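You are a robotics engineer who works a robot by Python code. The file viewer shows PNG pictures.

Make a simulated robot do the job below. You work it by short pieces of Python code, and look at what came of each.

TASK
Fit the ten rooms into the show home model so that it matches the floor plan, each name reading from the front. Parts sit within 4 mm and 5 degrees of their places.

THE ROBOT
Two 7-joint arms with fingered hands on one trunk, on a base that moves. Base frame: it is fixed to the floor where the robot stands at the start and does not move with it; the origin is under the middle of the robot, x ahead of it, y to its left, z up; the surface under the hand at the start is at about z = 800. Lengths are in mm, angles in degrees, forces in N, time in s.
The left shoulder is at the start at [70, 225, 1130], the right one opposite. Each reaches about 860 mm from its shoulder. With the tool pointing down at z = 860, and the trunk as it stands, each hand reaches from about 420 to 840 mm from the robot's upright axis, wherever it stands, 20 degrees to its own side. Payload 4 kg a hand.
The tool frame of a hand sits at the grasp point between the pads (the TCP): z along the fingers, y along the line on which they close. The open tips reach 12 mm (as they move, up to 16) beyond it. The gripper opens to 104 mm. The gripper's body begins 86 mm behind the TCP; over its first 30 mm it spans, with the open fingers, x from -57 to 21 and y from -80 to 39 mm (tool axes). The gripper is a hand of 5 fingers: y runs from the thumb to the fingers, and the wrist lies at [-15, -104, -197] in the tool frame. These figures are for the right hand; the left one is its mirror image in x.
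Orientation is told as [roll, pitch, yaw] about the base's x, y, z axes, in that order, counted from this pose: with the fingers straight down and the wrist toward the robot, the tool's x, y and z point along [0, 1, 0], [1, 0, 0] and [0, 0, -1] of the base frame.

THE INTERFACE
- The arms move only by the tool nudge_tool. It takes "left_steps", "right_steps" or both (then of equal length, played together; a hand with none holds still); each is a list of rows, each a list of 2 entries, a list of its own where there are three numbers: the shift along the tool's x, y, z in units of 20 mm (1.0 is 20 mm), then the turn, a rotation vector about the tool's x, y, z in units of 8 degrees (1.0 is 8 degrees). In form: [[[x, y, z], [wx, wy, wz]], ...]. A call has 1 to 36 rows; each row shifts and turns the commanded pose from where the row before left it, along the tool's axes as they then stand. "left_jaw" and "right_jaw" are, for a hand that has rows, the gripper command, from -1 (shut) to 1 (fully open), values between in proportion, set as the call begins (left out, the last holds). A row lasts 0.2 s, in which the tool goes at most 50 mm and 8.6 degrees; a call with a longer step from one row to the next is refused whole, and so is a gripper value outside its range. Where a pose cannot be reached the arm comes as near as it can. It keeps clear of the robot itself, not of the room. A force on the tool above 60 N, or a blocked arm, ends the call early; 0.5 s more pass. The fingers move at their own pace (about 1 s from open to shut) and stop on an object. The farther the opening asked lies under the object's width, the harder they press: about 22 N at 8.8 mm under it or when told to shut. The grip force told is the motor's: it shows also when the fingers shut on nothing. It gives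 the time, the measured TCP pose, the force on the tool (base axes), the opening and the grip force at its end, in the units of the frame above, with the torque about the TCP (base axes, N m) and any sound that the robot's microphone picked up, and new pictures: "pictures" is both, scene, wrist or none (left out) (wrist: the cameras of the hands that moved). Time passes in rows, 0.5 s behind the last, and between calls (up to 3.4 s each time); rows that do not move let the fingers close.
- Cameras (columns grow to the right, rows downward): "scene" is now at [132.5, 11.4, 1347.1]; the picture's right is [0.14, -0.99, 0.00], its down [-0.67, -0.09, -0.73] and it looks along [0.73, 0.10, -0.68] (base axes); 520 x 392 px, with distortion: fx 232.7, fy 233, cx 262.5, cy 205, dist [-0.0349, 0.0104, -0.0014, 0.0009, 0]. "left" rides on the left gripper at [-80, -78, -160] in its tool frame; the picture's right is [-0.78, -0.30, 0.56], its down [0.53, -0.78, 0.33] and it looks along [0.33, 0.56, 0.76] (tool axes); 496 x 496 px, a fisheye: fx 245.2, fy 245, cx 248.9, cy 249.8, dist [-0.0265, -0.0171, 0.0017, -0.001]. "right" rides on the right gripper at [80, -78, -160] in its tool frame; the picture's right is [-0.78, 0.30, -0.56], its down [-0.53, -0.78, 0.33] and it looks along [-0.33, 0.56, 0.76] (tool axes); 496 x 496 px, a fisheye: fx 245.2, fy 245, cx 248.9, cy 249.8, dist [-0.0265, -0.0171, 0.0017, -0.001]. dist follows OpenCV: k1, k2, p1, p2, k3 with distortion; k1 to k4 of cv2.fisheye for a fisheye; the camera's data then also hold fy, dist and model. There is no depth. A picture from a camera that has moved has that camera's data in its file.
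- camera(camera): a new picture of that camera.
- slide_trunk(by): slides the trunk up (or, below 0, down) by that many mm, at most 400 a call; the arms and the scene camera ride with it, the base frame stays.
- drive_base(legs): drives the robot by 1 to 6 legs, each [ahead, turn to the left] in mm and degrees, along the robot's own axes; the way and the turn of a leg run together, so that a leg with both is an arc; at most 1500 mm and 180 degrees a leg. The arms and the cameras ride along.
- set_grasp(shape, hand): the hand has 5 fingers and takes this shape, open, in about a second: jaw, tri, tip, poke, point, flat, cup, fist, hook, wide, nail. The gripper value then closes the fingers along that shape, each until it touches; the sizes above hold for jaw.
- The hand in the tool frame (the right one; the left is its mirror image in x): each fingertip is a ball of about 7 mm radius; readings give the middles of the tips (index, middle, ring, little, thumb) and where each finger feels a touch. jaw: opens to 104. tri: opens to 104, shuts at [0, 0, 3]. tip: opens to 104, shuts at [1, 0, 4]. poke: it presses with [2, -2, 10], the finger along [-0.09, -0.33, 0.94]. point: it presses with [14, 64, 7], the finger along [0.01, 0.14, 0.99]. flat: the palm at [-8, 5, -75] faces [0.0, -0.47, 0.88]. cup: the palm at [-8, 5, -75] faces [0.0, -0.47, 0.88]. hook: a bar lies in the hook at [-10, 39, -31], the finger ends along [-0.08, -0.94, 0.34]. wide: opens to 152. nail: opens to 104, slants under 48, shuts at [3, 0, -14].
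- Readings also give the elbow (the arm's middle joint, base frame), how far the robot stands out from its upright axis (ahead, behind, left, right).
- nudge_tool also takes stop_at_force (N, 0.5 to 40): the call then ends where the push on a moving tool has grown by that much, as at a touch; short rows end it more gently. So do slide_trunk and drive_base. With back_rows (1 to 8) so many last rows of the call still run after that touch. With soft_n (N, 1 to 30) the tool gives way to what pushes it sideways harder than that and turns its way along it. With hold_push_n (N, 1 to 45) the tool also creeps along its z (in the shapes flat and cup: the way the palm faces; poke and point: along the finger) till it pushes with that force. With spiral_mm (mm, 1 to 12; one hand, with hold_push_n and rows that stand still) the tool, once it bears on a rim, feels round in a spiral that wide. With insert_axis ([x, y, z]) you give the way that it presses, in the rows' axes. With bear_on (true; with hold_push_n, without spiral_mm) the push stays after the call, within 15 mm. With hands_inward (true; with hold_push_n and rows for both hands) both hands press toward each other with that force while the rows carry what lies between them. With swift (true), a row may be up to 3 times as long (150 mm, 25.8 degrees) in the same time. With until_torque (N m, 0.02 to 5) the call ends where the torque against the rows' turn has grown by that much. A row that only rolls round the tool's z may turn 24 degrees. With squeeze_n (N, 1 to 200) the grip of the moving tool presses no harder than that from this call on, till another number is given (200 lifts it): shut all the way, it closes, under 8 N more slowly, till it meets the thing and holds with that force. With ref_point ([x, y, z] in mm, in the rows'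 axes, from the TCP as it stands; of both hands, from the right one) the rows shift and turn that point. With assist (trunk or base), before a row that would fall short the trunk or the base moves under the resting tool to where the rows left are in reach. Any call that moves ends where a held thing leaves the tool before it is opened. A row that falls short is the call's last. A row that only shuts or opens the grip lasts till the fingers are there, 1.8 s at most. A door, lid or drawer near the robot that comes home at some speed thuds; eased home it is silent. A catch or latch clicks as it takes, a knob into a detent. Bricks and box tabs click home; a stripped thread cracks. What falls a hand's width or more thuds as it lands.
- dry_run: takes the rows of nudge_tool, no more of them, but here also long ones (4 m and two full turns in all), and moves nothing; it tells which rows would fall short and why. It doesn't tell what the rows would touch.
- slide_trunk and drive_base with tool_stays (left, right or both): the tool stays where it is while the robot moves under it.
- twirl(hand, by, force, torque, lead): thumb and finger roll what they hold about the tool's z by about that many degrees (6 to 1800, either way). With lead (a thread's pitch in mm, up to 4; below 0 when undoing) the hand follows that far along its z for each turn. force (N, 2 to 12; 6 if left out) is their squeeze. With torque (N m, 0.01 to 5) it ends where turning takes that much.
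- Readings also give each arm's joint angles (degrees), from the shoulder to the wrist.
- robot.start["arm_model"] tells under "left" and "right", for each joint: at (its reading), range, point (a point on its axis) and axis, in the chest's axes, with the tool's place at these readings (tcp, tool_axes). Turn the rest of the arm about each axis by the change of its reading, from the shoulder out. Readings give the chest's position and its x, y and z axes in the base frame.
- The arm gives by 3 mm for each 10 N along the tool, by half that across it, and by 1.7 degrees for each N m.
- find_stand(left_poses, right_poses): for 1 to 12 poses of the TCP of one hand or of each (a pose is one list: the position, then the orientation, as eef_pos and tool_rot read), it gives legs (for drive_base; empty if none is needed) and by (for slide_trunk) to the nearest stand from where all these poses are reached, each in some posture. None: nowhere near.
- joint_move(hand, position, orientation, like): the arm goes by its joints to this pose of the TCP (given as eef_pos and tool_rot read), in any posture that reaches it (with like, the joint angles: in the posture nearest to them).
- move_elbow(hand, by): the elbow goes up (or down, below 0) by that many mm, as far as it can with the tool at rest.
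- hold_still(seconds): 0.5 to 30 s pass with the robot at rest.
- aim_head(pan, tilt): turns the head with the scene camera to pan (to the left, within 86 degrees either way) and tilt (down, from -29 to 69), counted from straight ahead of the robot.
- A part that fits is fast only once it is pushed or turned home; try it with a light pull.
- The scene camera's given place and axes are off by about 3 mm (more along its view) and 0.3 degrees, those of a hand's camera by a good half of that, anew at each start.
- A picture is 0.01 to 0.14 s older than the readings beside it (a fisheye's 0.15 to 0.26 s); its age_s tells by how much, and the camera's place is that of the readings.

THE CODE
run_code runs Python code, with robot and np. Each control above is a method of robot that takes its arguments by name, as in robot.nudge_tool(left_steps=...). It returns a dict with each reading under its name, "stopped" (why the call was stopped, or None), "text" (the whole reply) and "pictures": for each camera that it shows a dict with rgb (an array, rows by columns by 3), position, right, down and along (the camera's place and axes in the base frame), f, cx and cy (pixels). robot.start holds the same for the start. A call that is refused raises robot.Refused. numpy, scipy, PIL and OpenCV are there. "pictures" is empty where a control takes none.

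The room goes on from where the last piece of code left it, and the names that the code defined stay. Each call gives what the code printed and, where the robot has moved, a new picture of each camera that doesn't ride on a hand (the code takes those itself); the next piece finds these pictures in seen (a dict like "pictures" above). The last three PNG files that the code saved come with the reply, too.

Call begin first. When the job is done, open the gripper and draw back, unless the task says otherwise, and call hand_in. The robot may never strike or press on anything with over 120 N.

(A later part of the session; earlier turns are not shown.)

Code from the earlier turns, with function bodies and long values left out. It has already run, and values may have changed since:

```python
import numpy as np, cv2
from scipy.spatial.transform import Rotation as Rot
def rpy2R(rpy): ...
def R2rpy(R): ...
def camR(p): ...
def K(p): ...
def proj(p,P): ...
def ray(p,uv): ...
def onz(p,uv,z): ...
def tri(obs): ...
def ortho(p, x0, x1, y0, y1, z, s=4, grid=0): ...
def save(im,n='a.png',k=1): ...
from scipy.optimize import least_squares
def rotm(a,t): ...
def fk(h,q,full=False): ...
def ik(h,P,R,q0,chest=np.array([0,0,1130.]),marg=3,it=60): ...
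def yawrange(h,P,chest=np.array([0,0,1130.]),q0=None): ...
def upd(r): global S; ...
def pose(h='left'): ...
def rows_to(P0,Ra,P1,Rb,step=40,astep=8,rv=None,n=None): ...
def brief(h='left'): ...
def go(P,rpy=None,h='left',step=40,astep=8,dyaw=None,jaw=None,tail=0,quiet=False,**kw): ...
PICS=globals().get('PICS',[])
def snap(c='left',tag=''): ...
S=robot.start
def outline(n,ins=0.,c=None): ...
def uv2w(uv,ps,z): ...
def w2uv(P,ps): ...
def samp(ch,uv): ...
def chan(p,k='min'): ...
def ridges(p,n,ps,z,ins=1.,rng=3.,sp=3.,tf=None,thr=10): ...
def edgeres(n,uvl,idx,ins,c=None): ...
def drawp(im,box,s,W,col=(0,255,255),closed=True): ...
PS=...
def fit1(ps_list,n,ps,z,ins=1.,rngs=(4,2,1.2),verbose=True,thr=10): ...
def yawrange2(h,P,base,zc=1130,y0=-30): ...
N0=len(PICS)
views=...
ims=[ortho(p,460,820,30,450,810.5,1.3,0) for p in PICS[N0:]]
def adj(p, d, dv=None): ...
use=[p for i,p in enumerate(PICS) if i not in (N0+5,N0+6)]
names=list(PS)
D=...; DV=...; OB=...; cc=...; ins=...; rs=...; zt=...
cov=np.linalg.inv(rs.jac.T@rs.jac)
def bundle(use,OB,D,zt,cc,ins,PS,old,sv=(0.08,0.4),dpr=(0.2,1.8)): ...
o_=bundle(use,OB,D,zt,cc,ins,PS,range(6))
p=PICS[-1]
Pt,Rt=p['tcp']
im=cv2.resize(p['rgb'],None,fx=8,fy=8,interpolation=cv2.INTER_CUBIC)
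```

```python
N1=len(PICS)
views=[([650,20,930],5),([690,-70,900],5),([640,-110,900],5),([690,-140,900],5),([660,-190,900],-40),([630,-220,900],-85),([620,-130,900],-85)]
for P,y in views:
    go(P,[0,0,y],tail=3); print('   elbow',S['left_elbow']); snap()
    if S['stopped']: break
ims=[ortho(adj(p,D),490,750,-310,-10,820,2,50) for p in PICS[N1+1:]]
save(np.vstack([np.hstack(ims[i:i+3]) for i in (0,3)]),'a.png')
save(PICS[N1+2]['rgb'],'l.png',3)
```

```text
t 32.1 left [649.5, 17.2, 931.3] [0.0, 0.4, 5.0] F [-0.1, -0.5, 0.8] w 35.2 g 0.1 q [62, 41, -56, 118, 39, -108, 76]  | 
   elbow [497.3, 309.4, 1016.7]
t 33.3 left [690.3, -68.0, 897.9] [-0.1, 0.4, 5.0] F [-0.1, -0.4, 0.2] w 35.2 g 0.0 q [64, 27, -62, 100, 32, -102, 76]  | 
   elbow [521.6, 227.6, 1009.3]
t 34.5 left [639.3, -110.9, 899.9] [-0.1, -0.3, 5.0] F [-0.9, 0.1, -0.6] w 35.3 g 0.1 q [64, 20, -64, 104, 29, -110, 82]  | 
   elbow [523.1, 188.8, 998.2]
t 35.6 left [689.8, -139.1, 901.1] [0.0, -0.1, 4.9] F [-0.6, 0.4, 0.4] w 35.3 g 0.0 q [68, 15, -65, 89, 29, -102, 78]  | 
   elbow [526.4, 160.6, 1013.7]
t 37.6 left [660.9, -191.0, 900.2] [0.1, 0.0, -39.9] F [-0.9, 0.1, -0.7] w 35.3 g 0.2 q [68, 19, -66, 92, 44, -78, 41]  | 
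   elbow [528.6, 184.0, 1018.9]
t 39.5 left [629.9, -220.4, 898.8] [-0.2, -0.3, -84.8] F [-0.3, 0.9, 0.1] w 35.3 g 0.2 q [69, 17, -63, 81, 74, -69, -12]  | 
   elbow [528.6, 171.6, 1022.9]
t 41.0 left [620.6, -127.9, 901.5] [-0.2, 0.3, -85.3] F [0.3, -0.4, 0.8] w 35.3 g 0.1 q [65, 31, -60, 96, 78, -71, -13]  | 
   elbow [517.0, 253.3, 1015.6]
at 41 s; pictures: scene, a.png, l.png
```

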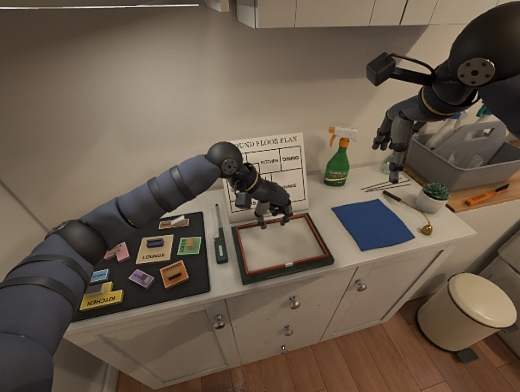

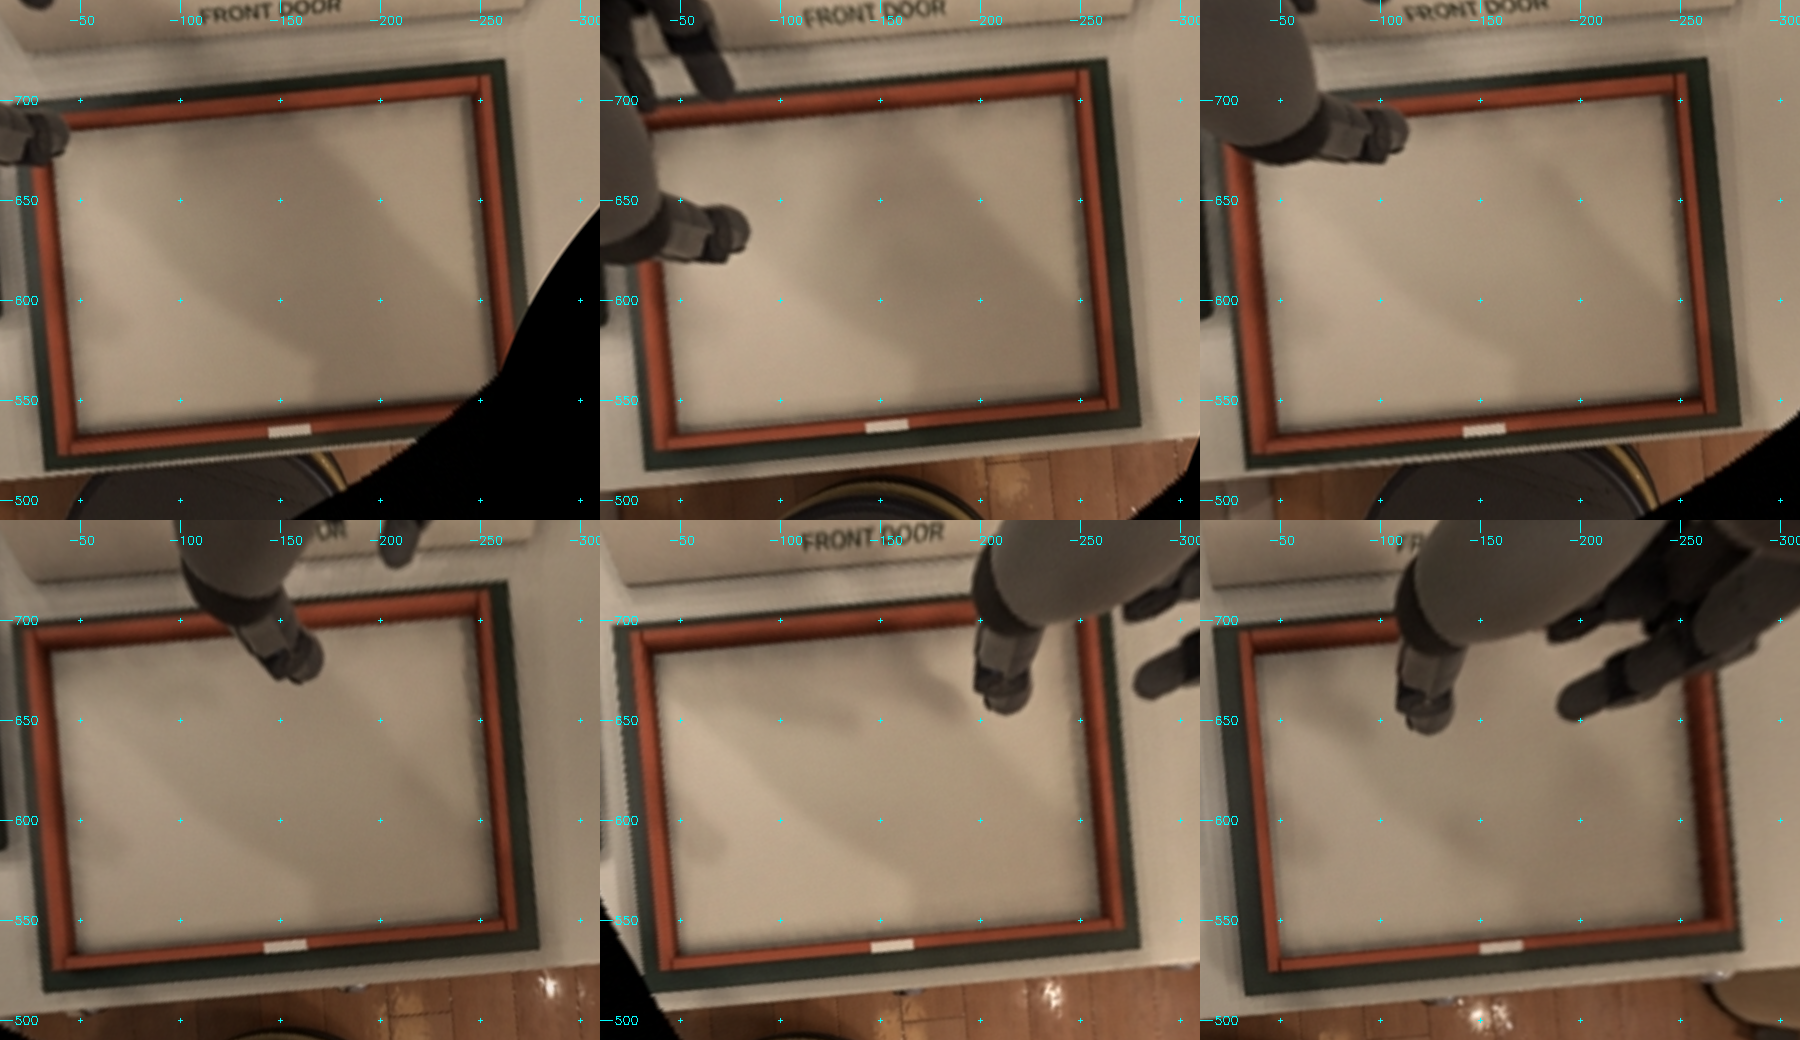

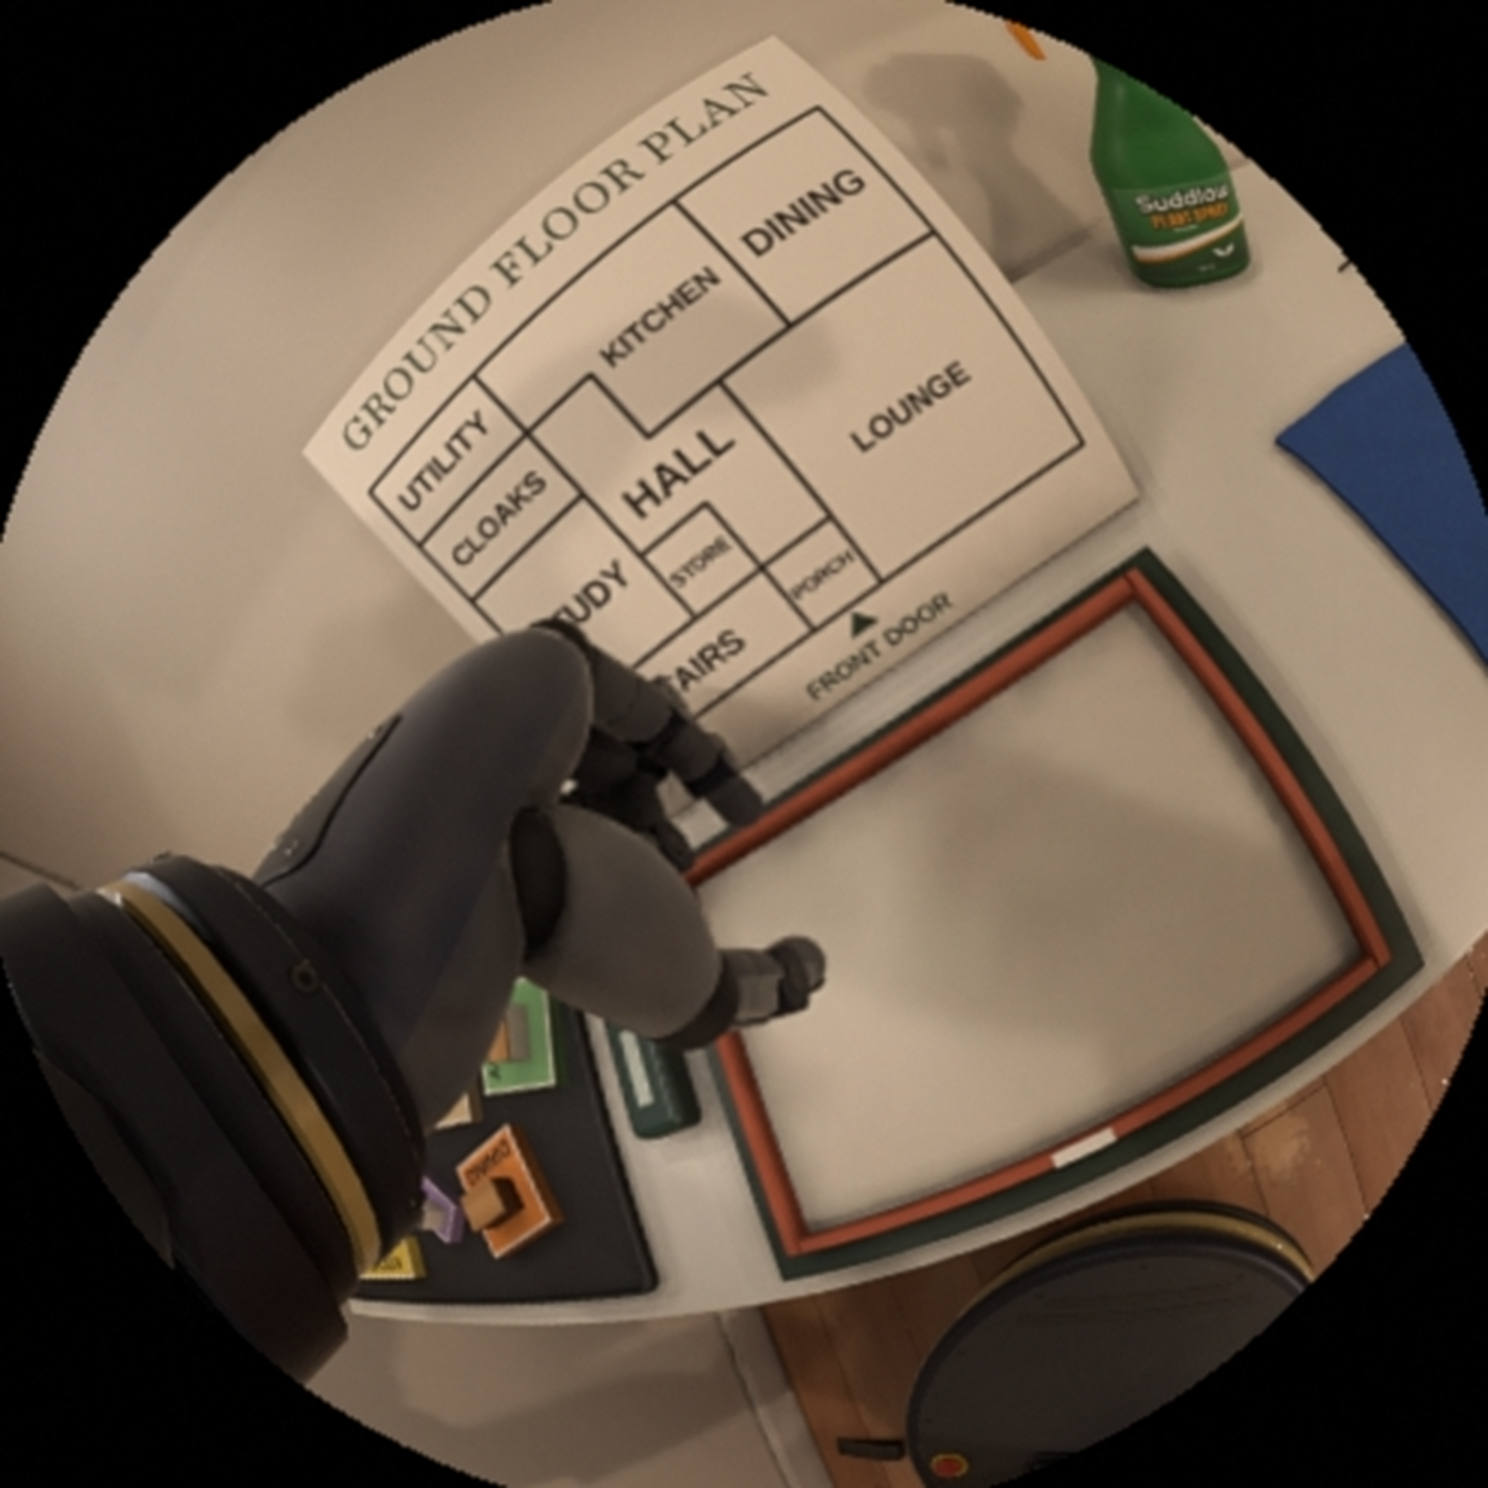

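```python
open('r.py','w').write('''
def rectedges(p,ps,hu,hv,z,chn,sign,rng=3.,sp=6.,thr=8,inside=True):
    # sign: +1 if the channel grows outward
    V=np.array([(-hu,-hv),(hu,-hv),(hu,hv),(-hu,hv)]); ch=chan(p,chn); ts=np.arange(-rng-1,rng+1.01,0.25); out=[]
    cu=w2uv(p['position'],ps)
    for i in range(4):
        a,b=V[i],V[(i+1)%4]; L=np.linalg.norm(b-a); e=(b-a)/L; nn=np.array([e[1],-e[0]])
        if inside and (cu-a)@nn>-8: continue
        for s in np.arange(10,L-10,sp):
            if i==0 and abs(s-L/2)<15: continue
            Q=a+e*(s+np.array([-2,-1,0,1,2.]))[:,None,None]+nn*ts[None,:,None]
            uv=proj(p,uv2w(Q,ps,z))
            if p['cam']!='scene' and np.hypot(*(uv[2,len(ts)//2]-[248,248]))>242: continue
            pr=samp(ch,uv).mean(0); g=sign*(pr[4:]-pr[:-4]); j=np.argmax(g)
            if j<1 or j>len(g)-2 or g[j]<thr: continue
            t=ts[j+2]+0.25*0.5*(g[j-1]-g[j+1])/(g[j-1]-2*g[j]+g[j+1]-1e-9)
            out.append((i,*proj(p,uv2w(a+e*s+nn*t,ps,z)),g[j],t))
    return np.array(out).reshape(-1,5)
def rectres(uvl,idx,hu,hv): return np.choose(idx,[-uvl[:,1]-hv,uvl[:,0]-hu,uvl[:,1]-hv,-uvl[:,0]-hu])
def orthoL(p,ps,u0,u1,v0,v1,z,s=4):
    us=u0+np.arange(int((u1-u0)*s))/s; vs=v1-np.arange(int((v1-v0)*s))/s
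    U,V=np.meshgrid(us,vs); uv=proj(p,uv2w(np.stack([U,V],-1),ps,z)).astype(np.float32)
    return cv2.remap(p['rgb'],uv[...,0],uv[...,1],cv2.INTER_CUBIC)
def drawL(im,box,s,UV,col=(0,255,255),closed=True):
    u0,u1,v0,v1=box; UV=np.asarray(UV,float); pts=np.c_[(UV[:,0]-u0)*s,(v1-UV[:,1])*s]
    cv2.polylines(im,[np.round(pts*16).astype(np.int32)],closed,col,1,cv2.LINE_AA,4)
''')
exec(open('r.py').read())
D=np.array([-0.17,-0.03,0.07,3.05,1.55,-2.8])
FV=PICS[N1+1:]
for p in FV:
    for c in ('rg','g','r','y'): chan(p,c)
FP=np.array([617.5,-147,5.0])
feat={'green':[124,92,818,'g',1],'redout':[113,83,826,'rg',-1],'floor':[106,76,818,'rg',1]}
DVF=np.zeros((len(FV),6))
for rg in (5,3,2):
    OBF=[(i,k,rectedges(adj(p,D,DVF[i]),FP,*feat[k],rng=rg)) for i,p in enumerate(FV) for k in feat]
    OBF=[o for o in OBF if len(o[2])]
    crs=[ray(FV[i],o[:,1:3])@camR(FV[i]) for i,k,o in OBF]
    ks=list(feat)
    def res(x):
        fp=x[:3]; ft=x[3:12].reshape(3,3); dv=x[12:].reshape(-1,6); qs=[adj(p,D,dv[i]) for i,p in enumerate(FV)]; out=[]
        for (i,k,o),rc in zip(OBF,crs):
            q=qs[i]; rr=rc@np.array([q['right'],q['down'],q['along']]); hu,hv,z=ft[ks.index(k)]
            W=q['position']+rr*((z-q['position'][2])/rr[:,2])[:,None]
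            e=rectres(w2uv(W,fp),o[:,0].astype(int),hu,hv)/0.35; out.append(np.sign(e)*np.sqrt(np.log1p(e*e)))
        return np.concatenate(out+[(dv[:,:3]/0.08).ravel(),(dv[:,3:]/0.5).ravel()])
    rs=least_squares(res,np.r_[FP,np.array([feat[k][:3] for k in ks]).ravel(),DVF.ravel()],max_nfev=30)
    FP=rs.x[:3]; DVF=rs.x[12:].reshape(-1,6)
    for j,k in enumerate(ks): feat[k][:3]=rs.x[3+3*j:6+3*j]
    print(FP,feat,np.median(np.abs(rs.fun))*.35)
print(np.sqrt(np.diag(np.linalg.inv(rs.jac.T@rs.jac)))[:12]); print(DVF)
box=(-130,130,-100,100); zz=feat['redout'][2]
ims=[]
for i in (1,5):
    im=orthoL(adj(FV[i],D,DVF[i]),FP,*box,zz,4); hu,hv=feat['redout'][:2]
    drawL(im,box,4,[(-hu,-hv),(0,-hv),(0,-hv-3),(0,-hv),(hu,-hv),(hu,hv),(-hu,hv)]); ims.append(im)
save(np.vstack(ims))
```

```text
[ 617.12 -148.06    5.22] {'green': [np.float64(124.96037598347564), np.float64(92.95973821464845), np.float64(819.5655299034444), 'g', 1], 'redout': [np.float64(111.69681841728905), np.float64(81.74229442101444), np.float64(830.2405216865844), 'rg', -1], 'floor': [np.float64(106.39612450938954), np.float64(76.17653275275214), np.float64(822.7743731352417), 'rg', 1]} 0.09215529775397178
[ 617.09 -148.06    5.22] {'green': [np.float64(124.95427361374178), np.float64(92.95168896504467), np.float64(819.5761634189289), 'g', 1], 'redout': [np.float64(111.69523628909866), np.float64(81.73390040736638), np.float64(830.2468965328135), 'rg', -1], 'floor': [np.float64(106.39131770383722), np.float64(76.15215584960288), np.float64(822.9630711854942), 'rg', 1]} 0.09408011057440901
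[ 617.1  -148.06    5.22] {'green': [np.float64(124.96616533864562), np.float64(92.9593638039579), np.float64(819.5548666623598), 'g', 1], 'redout': [np.float64(111.7050347433907), np.float64(81.74132309034361), np.float64(830.2270517193268), 'rg', -1], 'floor': [np.float64(106.40255235691282), np.float64(76.17135748323787), np.float64(822.8808090817373), 'rg', 1]} 0.09448122829690839
[0.29 0.24 0.03 0.44 0.33 0.88 0.39 0.29 0.84 0.38 0.28 0.92]
[[-0.12  0.07 -0.06 -0.36 -0.28  0.66]
 [-0.1   0.05 -0.03 -0.78  0.22  0.02]
 [ 0.    0.16 -0.01 -0.39 -0.26 -0.1 ]
 [-0.11 -0.01  0.17  0.23 -0.13 -0.18]
 [ 0.   -0.02 -0.02  0.28  0.37  0.17]
 [ 0.11 -0.05  0.04  1.02  0.08 -0.55]]
at 41 s; pictures: a.png
```

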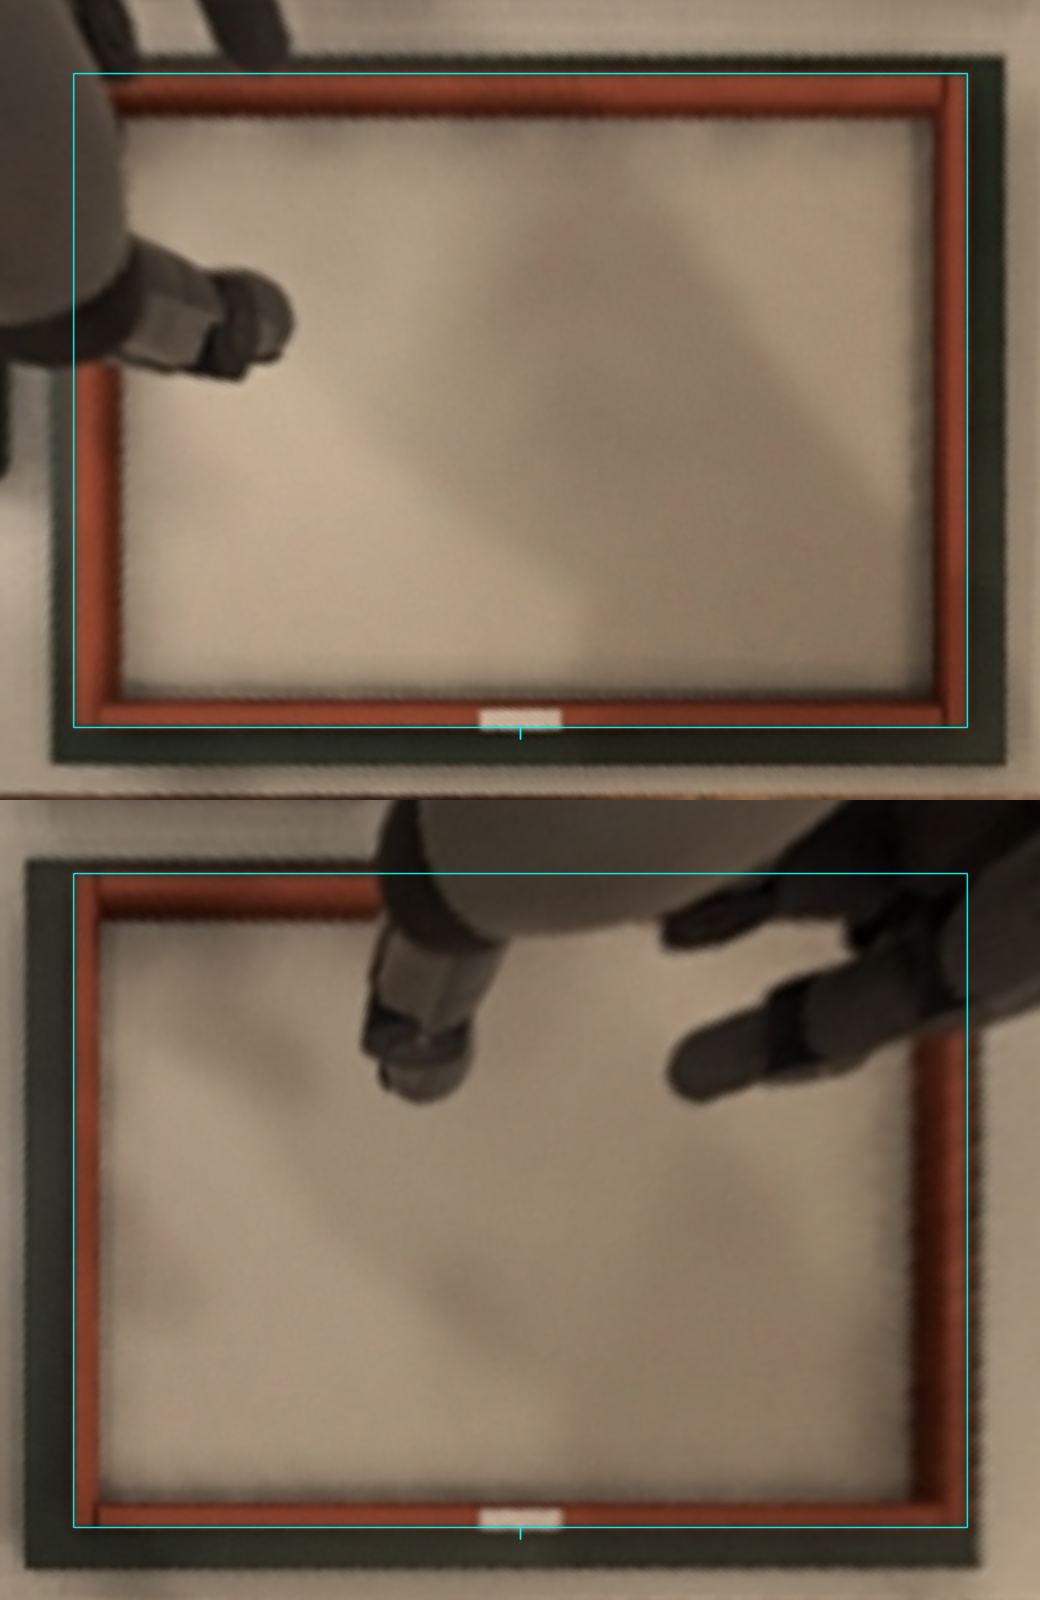

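```python
zt=811.5
for k,n in enumerate(names): PS[n]=o_[4][k].copy()
UA=[adj(p,o_[0],o_[6][i]) for i,p in enumerate(use)]
for i in range(6): UA[i]['position']=UA[i]['position']+[o_[5][0],o_[5][1],0]
HC={'LOUNGE':(0,15),'STUDY':(0,10),'DINING':(0,9),'UTILITY':(-17,0),'CLOAKS':(-17,0),'STAIRS':(25,0),'PORCH':(0,-4),'STORE':(0,4),'KITCHEN':(15,-8),'HALL':(0,6)}
rowsim=[]
for n in names:
    hc=uv2w(HC[n],PS[n],830)
    sc=[]
    for i,q in enumerate(UA):
        uv=proj(q,hc); 
        if np.hypot(*(uv-248))>230: continue
        if uv[0]<300 and uv[1]<390 and uv[1]>200: continue
        sc.append((np.linalg.norm(q['position'][:2]-hc[:2]),i))
    sc.sort(); sel=[sc[0][1],sc[1][1],sc[min(4,len(sc)-1)][1]]
    box=(HC[n][0]-30,HC[n][0]+30,HC[n][1]-22,HC[n][1]+22)
    ims=[]
    for i in sel:
        im=orthoL(UA[i],PS[n],*box,833,5)
        for a in range(-50,60,10):
            for b in range(-50,60,10):
                cv2.drawMarker(im,(int((a-box[0])*5),int((box[3]-b)*5)),(0,255,255) if (a or b) else (255,0,0),0,4 if (a or b) else 9,1)
        cv2.putText(im,n+' %d '%i+str(np.round(w2uv(UA[i]['position'],PS[n])-HC[n]).astype(int)),(2,12),0,0.45,(255,255,255),1); ims.append(im)
    rowsim.append(np.hstack(ims))
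save(np.hstack([np.vstack(rowsim[:5]),np.vstack(rowsim[5:])]))
```

```text
at 41 s; pictures: a.png
```

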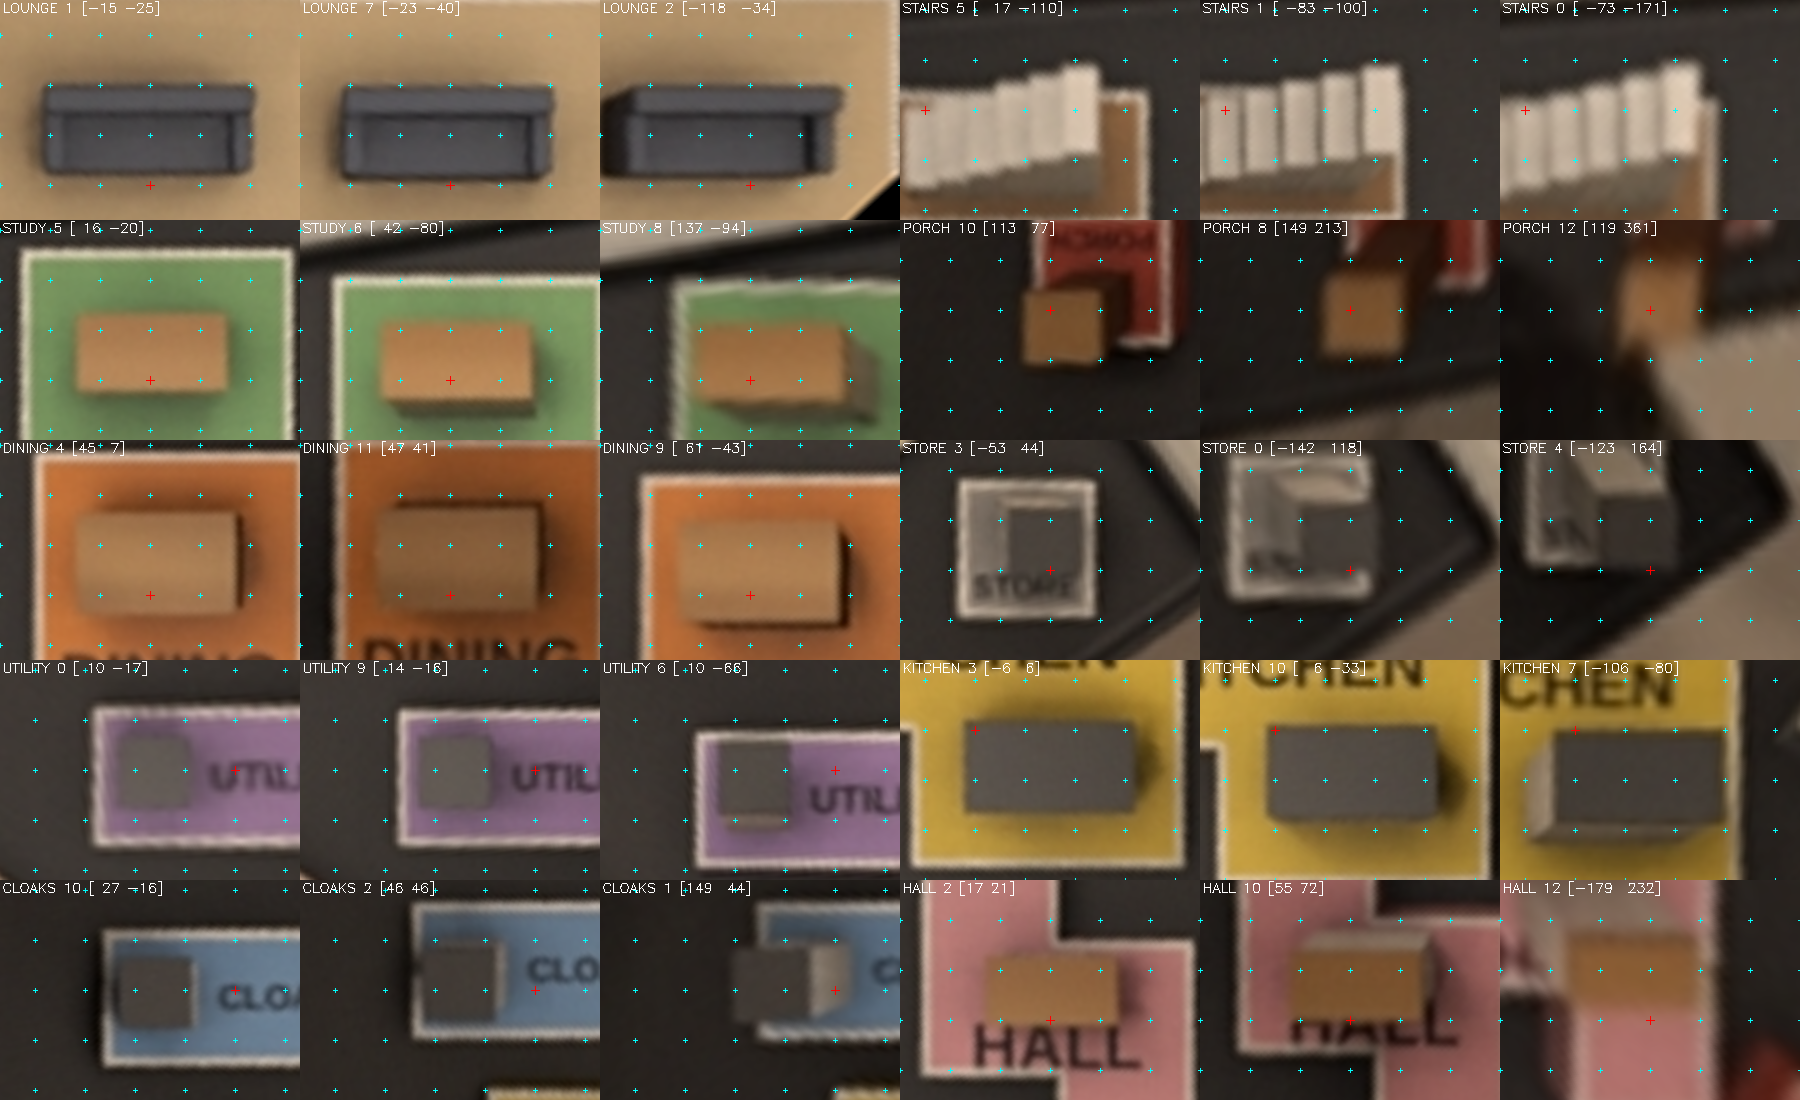

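```python
PS['PORCH'][2]+=180
ims=[]
for n,i in zip(names,[1,5,4,9,10,1,2,3,3,2]):
    im=orthoL(UA[i],PS[n],-48,48,-48,48,811.5,3.5); ims.append(im)
save(np.vstack([np.hstack(ims[:5]),np.hstack(ims[5:])]),'a.png')
go([620,-130,900],[0,0,-40],tail=3,jaw=-0.65); p=snap(); print(S['left_fingertips'])
def tipim(p):
    Pt,Rt=p['tcp']
    im=cv2.resize(p['rgb'],None,fx=8,fy=8,interpolation=cv2.INTER_CUBIC)
    for q,col in ((p,(255,0,0)),(adj(p,D),(0,255,0))):
        for f in (0,1,4):
            X=Pt+Rt@np.array(S['left_fingertips'][f]); uv=proj(q,X); rad=7/np.linalg.norm(X-q['position'])*245
            cv2.circle(im,tuple(np.round((uv+.5)*8-.5).astype(int).tolist()),int(rad*8),col,1,cv2.LINE_AA)
    return im[230*8:360*8,200*8:300*8]
i1=tipim(p)
upd(robot.set_grasp(shape='tri',hand='left')); go([620,-130,900],[0,0,-40],tail=6,jaw=-0.65); p=snap(); print(S['left_fingertips'])
save(np.hstack([i1,tipim(p)]),'l.png')
```

```text
t 42.9 left [619.5, -130.6, 899.9] [-0.1, -0.1, -40.1] F [-0.6, -0.4, -0.1] w 17.7 g 0.0 q [63, 29, -64, 108, 44, -82, 45]  | 
[[-0.2, 16.5, 4.0], [9.1, -4.3, -46.5], [24.8, -7.0, -54.8], [35.8, -7.4, -61.9], [-0.1, -16.6, 2.4]]
t 45.7 left [619.1, -130.0, 899.8] [0.1, 0.0, -39.8] F [-0.2, -0.4, -0.2] w 17.5 g 0.0 q [63, 29, -64, 108, 44, -82, 45]  | 
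[[-7.7, 16.0, 3.2], [9.0, 15.9, 4.1], [24.8, -7.0, -54.8], [35.8, -7.4, -61.9], [0.8, -16.6, 3.5]]
at 46 s; pictures: scene, a.png, l.png
```

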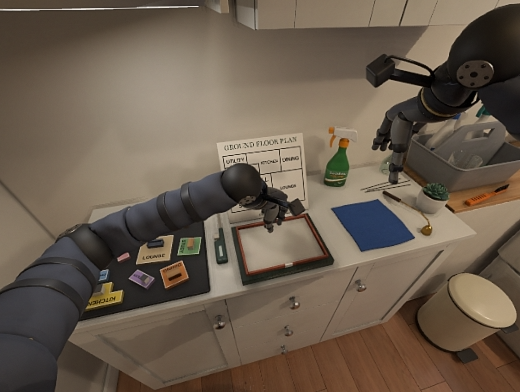

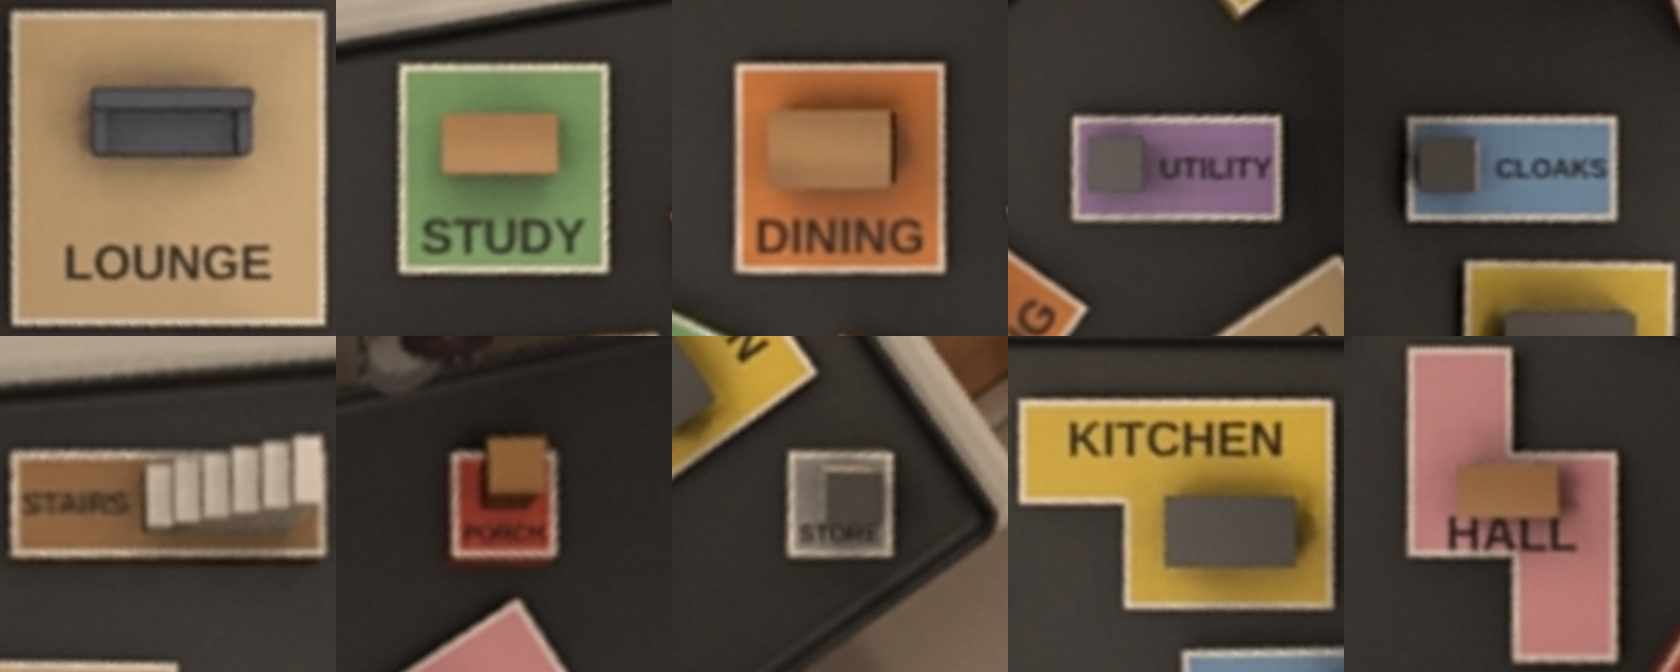

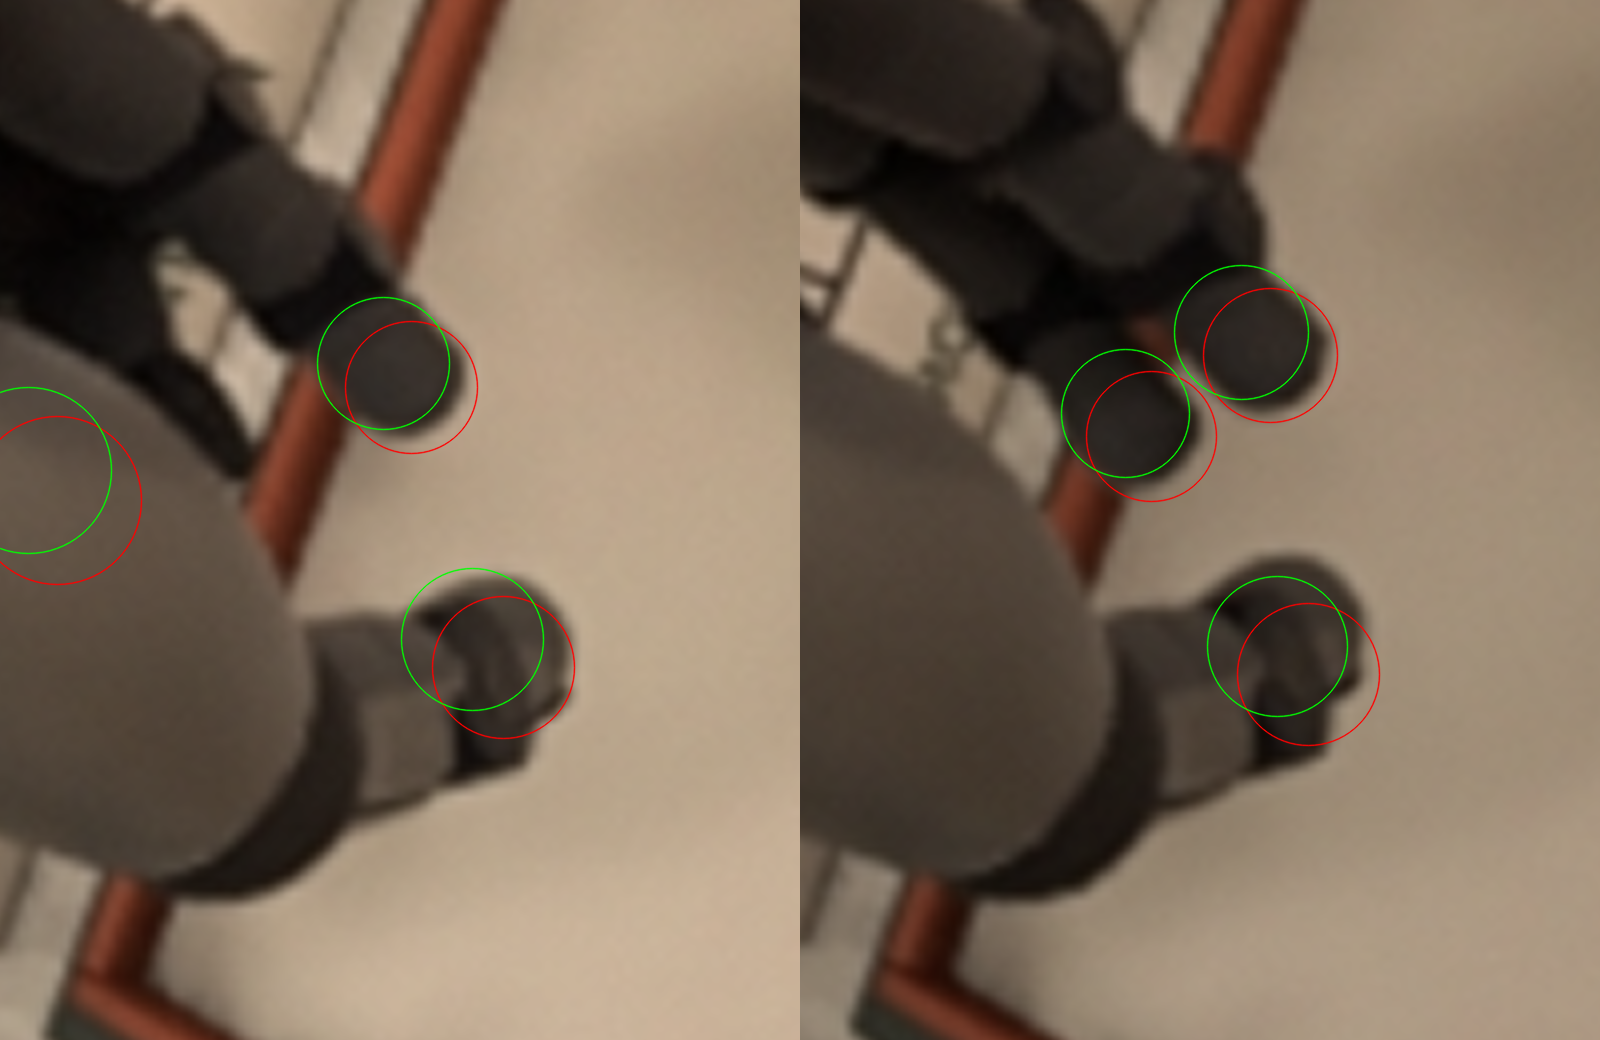

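```python
HD={'LOUNGE':(0,11,42,18),'STUDY':(0,5.8,30,16),'DINING':(0,6,32,20),'UTILITY':(-16,0,15,15),'CLOAKS':(-16,0,15,15),'STAIRS':(22,0,30,18),'PORCH':(0,4.5,15,15),'STORE':(0,4.5,15,15),'KITCHEN':(15,-7.5,34,18),'HALL':(0,6,27,13)}
DG=np.r_[D[:3],0.65*D[3:]]
def jawof(w): return w/52-1
def look(n,z=811.5,d=None,show=True,ps=None,fn='a.png'):
    p=snap(); chan(p,'b'); q=adj(p,DG if d is None else d)
    ps=fit1([q],n,PS[n] if ps is None else ps,z,1.1,rngs=(4,2,1.2))
    if show:
        box=(-70,70,-60,60); im=orthoL(q,ps,*box,z,5); drawL(im,box,5,outline(n,0.2))
        raw=cv2.resize(p['rgb'][200:400,170:370],(600,600),interpolation=cv2.INTER_CUBIC)
        save(np.hstack([im,raw]),fn)
    return ps,q
n='LOUNGE'
go([640,0,920],[0,0,0],jaw=jawof(36),quiet=True)
H=uv2w(HD[n][:2],PS[n],855); go(H+[0,0,40],[0,0,PS[n][2]],quiet=True); go(H,[0,0,PS[n][2]],tail=2)
ps,q=look(n); print(uv2w(HD[n][:2],ps,855), S['left_fingertips'])
```

```text
t 49.7 left [669.4, 202.2, 856.6] [0.1, -0.1, -0.1] F [-1.0, -0.8, 1.0] w 34.9 g 0.2 q [42, 77, -51, 119, 45, -69, 63]  | 
LOUNGE [658.61 203.2    0.04] n [27 27 27 18] mad 0.19
[669.61 203.2  855.  ] [[-7.9, 24.9, 3.7], [8.6, 25.3, 4.6], [24.8, -7.0, -54.8], [35.8, -7.4, -61.9], [0.1, -25.4, 3.3]]
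at 50 s; pictures: scene, a.png
```

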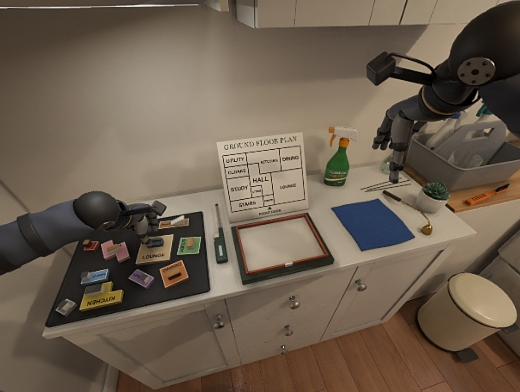

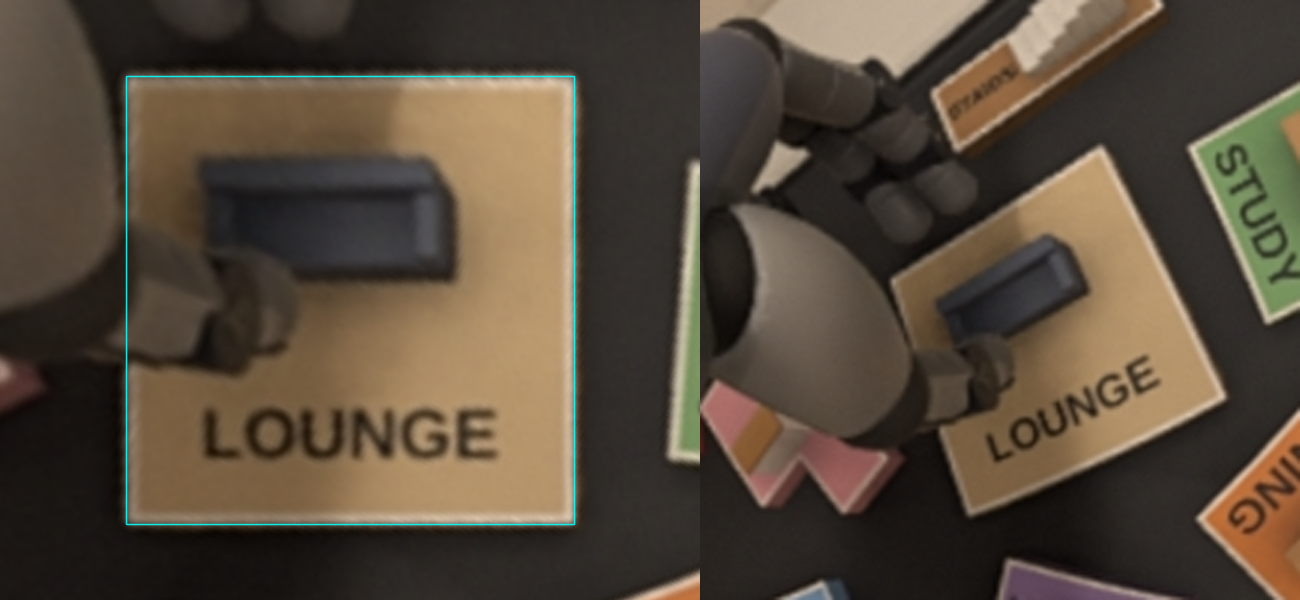

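```python
H=uv2w((0,11.5),ps,830)-[0,0.7,0]
go(H,[0,0,ps[2]],step=10)
go([H[0],H[1],818],[0,0,ps[2]],step=1.0,stop_at_force=2.5); print(S['text'])
ps2,q=look(n)
```

```text
t 50.6 left [670.3, 202.5, 828.9] [0.1, 0.0, -0.1] F [0.1, -0.6, -0.6] w 34.9 g 0.0 q [39, 75, -52, 118, 41, -66, 65]  | 
t 52.5 left [672.0, 202.4, 827.0] [0.1, 0.0, -0.1] F [-0.3, 0.3, 1.4] w 35.2 g 0.1 q [39, 75, -52, 117, 41, -66, 65] STOP:stopped in row 7 (left hand): the force on the tool changed by as much as was asked; the commanded pose now lies on the row's line, as far along as the tool got | 
t: 52.5
left_eef_pos: [672.0, 202.4, 827.0]
left_tool_rot: [0.1, 0.0, -0.1]
left_ft_force: [-0.3, 0.3, 1.4]
left_moment: [0.01, 0.01, 0.0]
left_grip_width: 35.2
left_grasp_force: 0.1
left_shape: tri
left_fingertips: [[-7.9, 24.9, 3.7], [8.6, 25.3, 4.6], [24.8, -7.0, -54.8], [35.8, -7.4, -61.9], [0.1, -25.4, 3.3]]
left_touch: [-, -, -, -, [-2.7, -30.4, 12.1]]
left_joint angles: [38.8, 75.1, -52.4, 117.4, 40.7, -65.6, 64.7]
left_elbow: [378.7, 460.2, 1056.0]
right_eef_pos: [560.2, -332.6, 1109.9]
right_tool_rot: [0.0, 0.1, -17.0]
right_ft_force: [0.3, 0.0, 0.4]
right_moment: [-0.03, -0.02, -0.01]
right_grip_width: 103.9
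right_grasp_force: 0.0
right_shape: jaw
right_fingertips: [[6.0, 58.4, 3.0], [-11.5, 58.9, 3.9], [-29.0, 59.2, 0.1], [-43.2, 56.3, -18.8], [-0.1, -59.7, 1.8]]
right_joint angles: [91.5, 40.0, -58.6, 106.4, -114.1, 103.1, -123.9]
right_elbow: [280.2, -514.5, 1150.5]
left joints allow a turn about the tool's z of: [210.0, -120.0]
trunk travel left (down, up): [-625.0, 315.0]
robot x, y, heading: [81.1, -10.0, -17.0]
stands out: [624.0, 270.0, 614.0, 502.0]
chest position: [84.1, -13.1, 1128.8]
chest axes: [[0.9563, -0.2923, 0.0], [0.2923, 0.9563, 0.0], [0.0, 0.0, 1.0]]
head pan, tilt: [7.9, 42.8]
stopped in row 7 (left hand): the force on the tool changed by as much as was asked; the commanded pose now lies on the row's line, as far along as the tool got
LOUNGE [659.86 203.59   0.09] n [27 27 15  7] mad 0.07
at 52 s; pictures: scene, a.png
```

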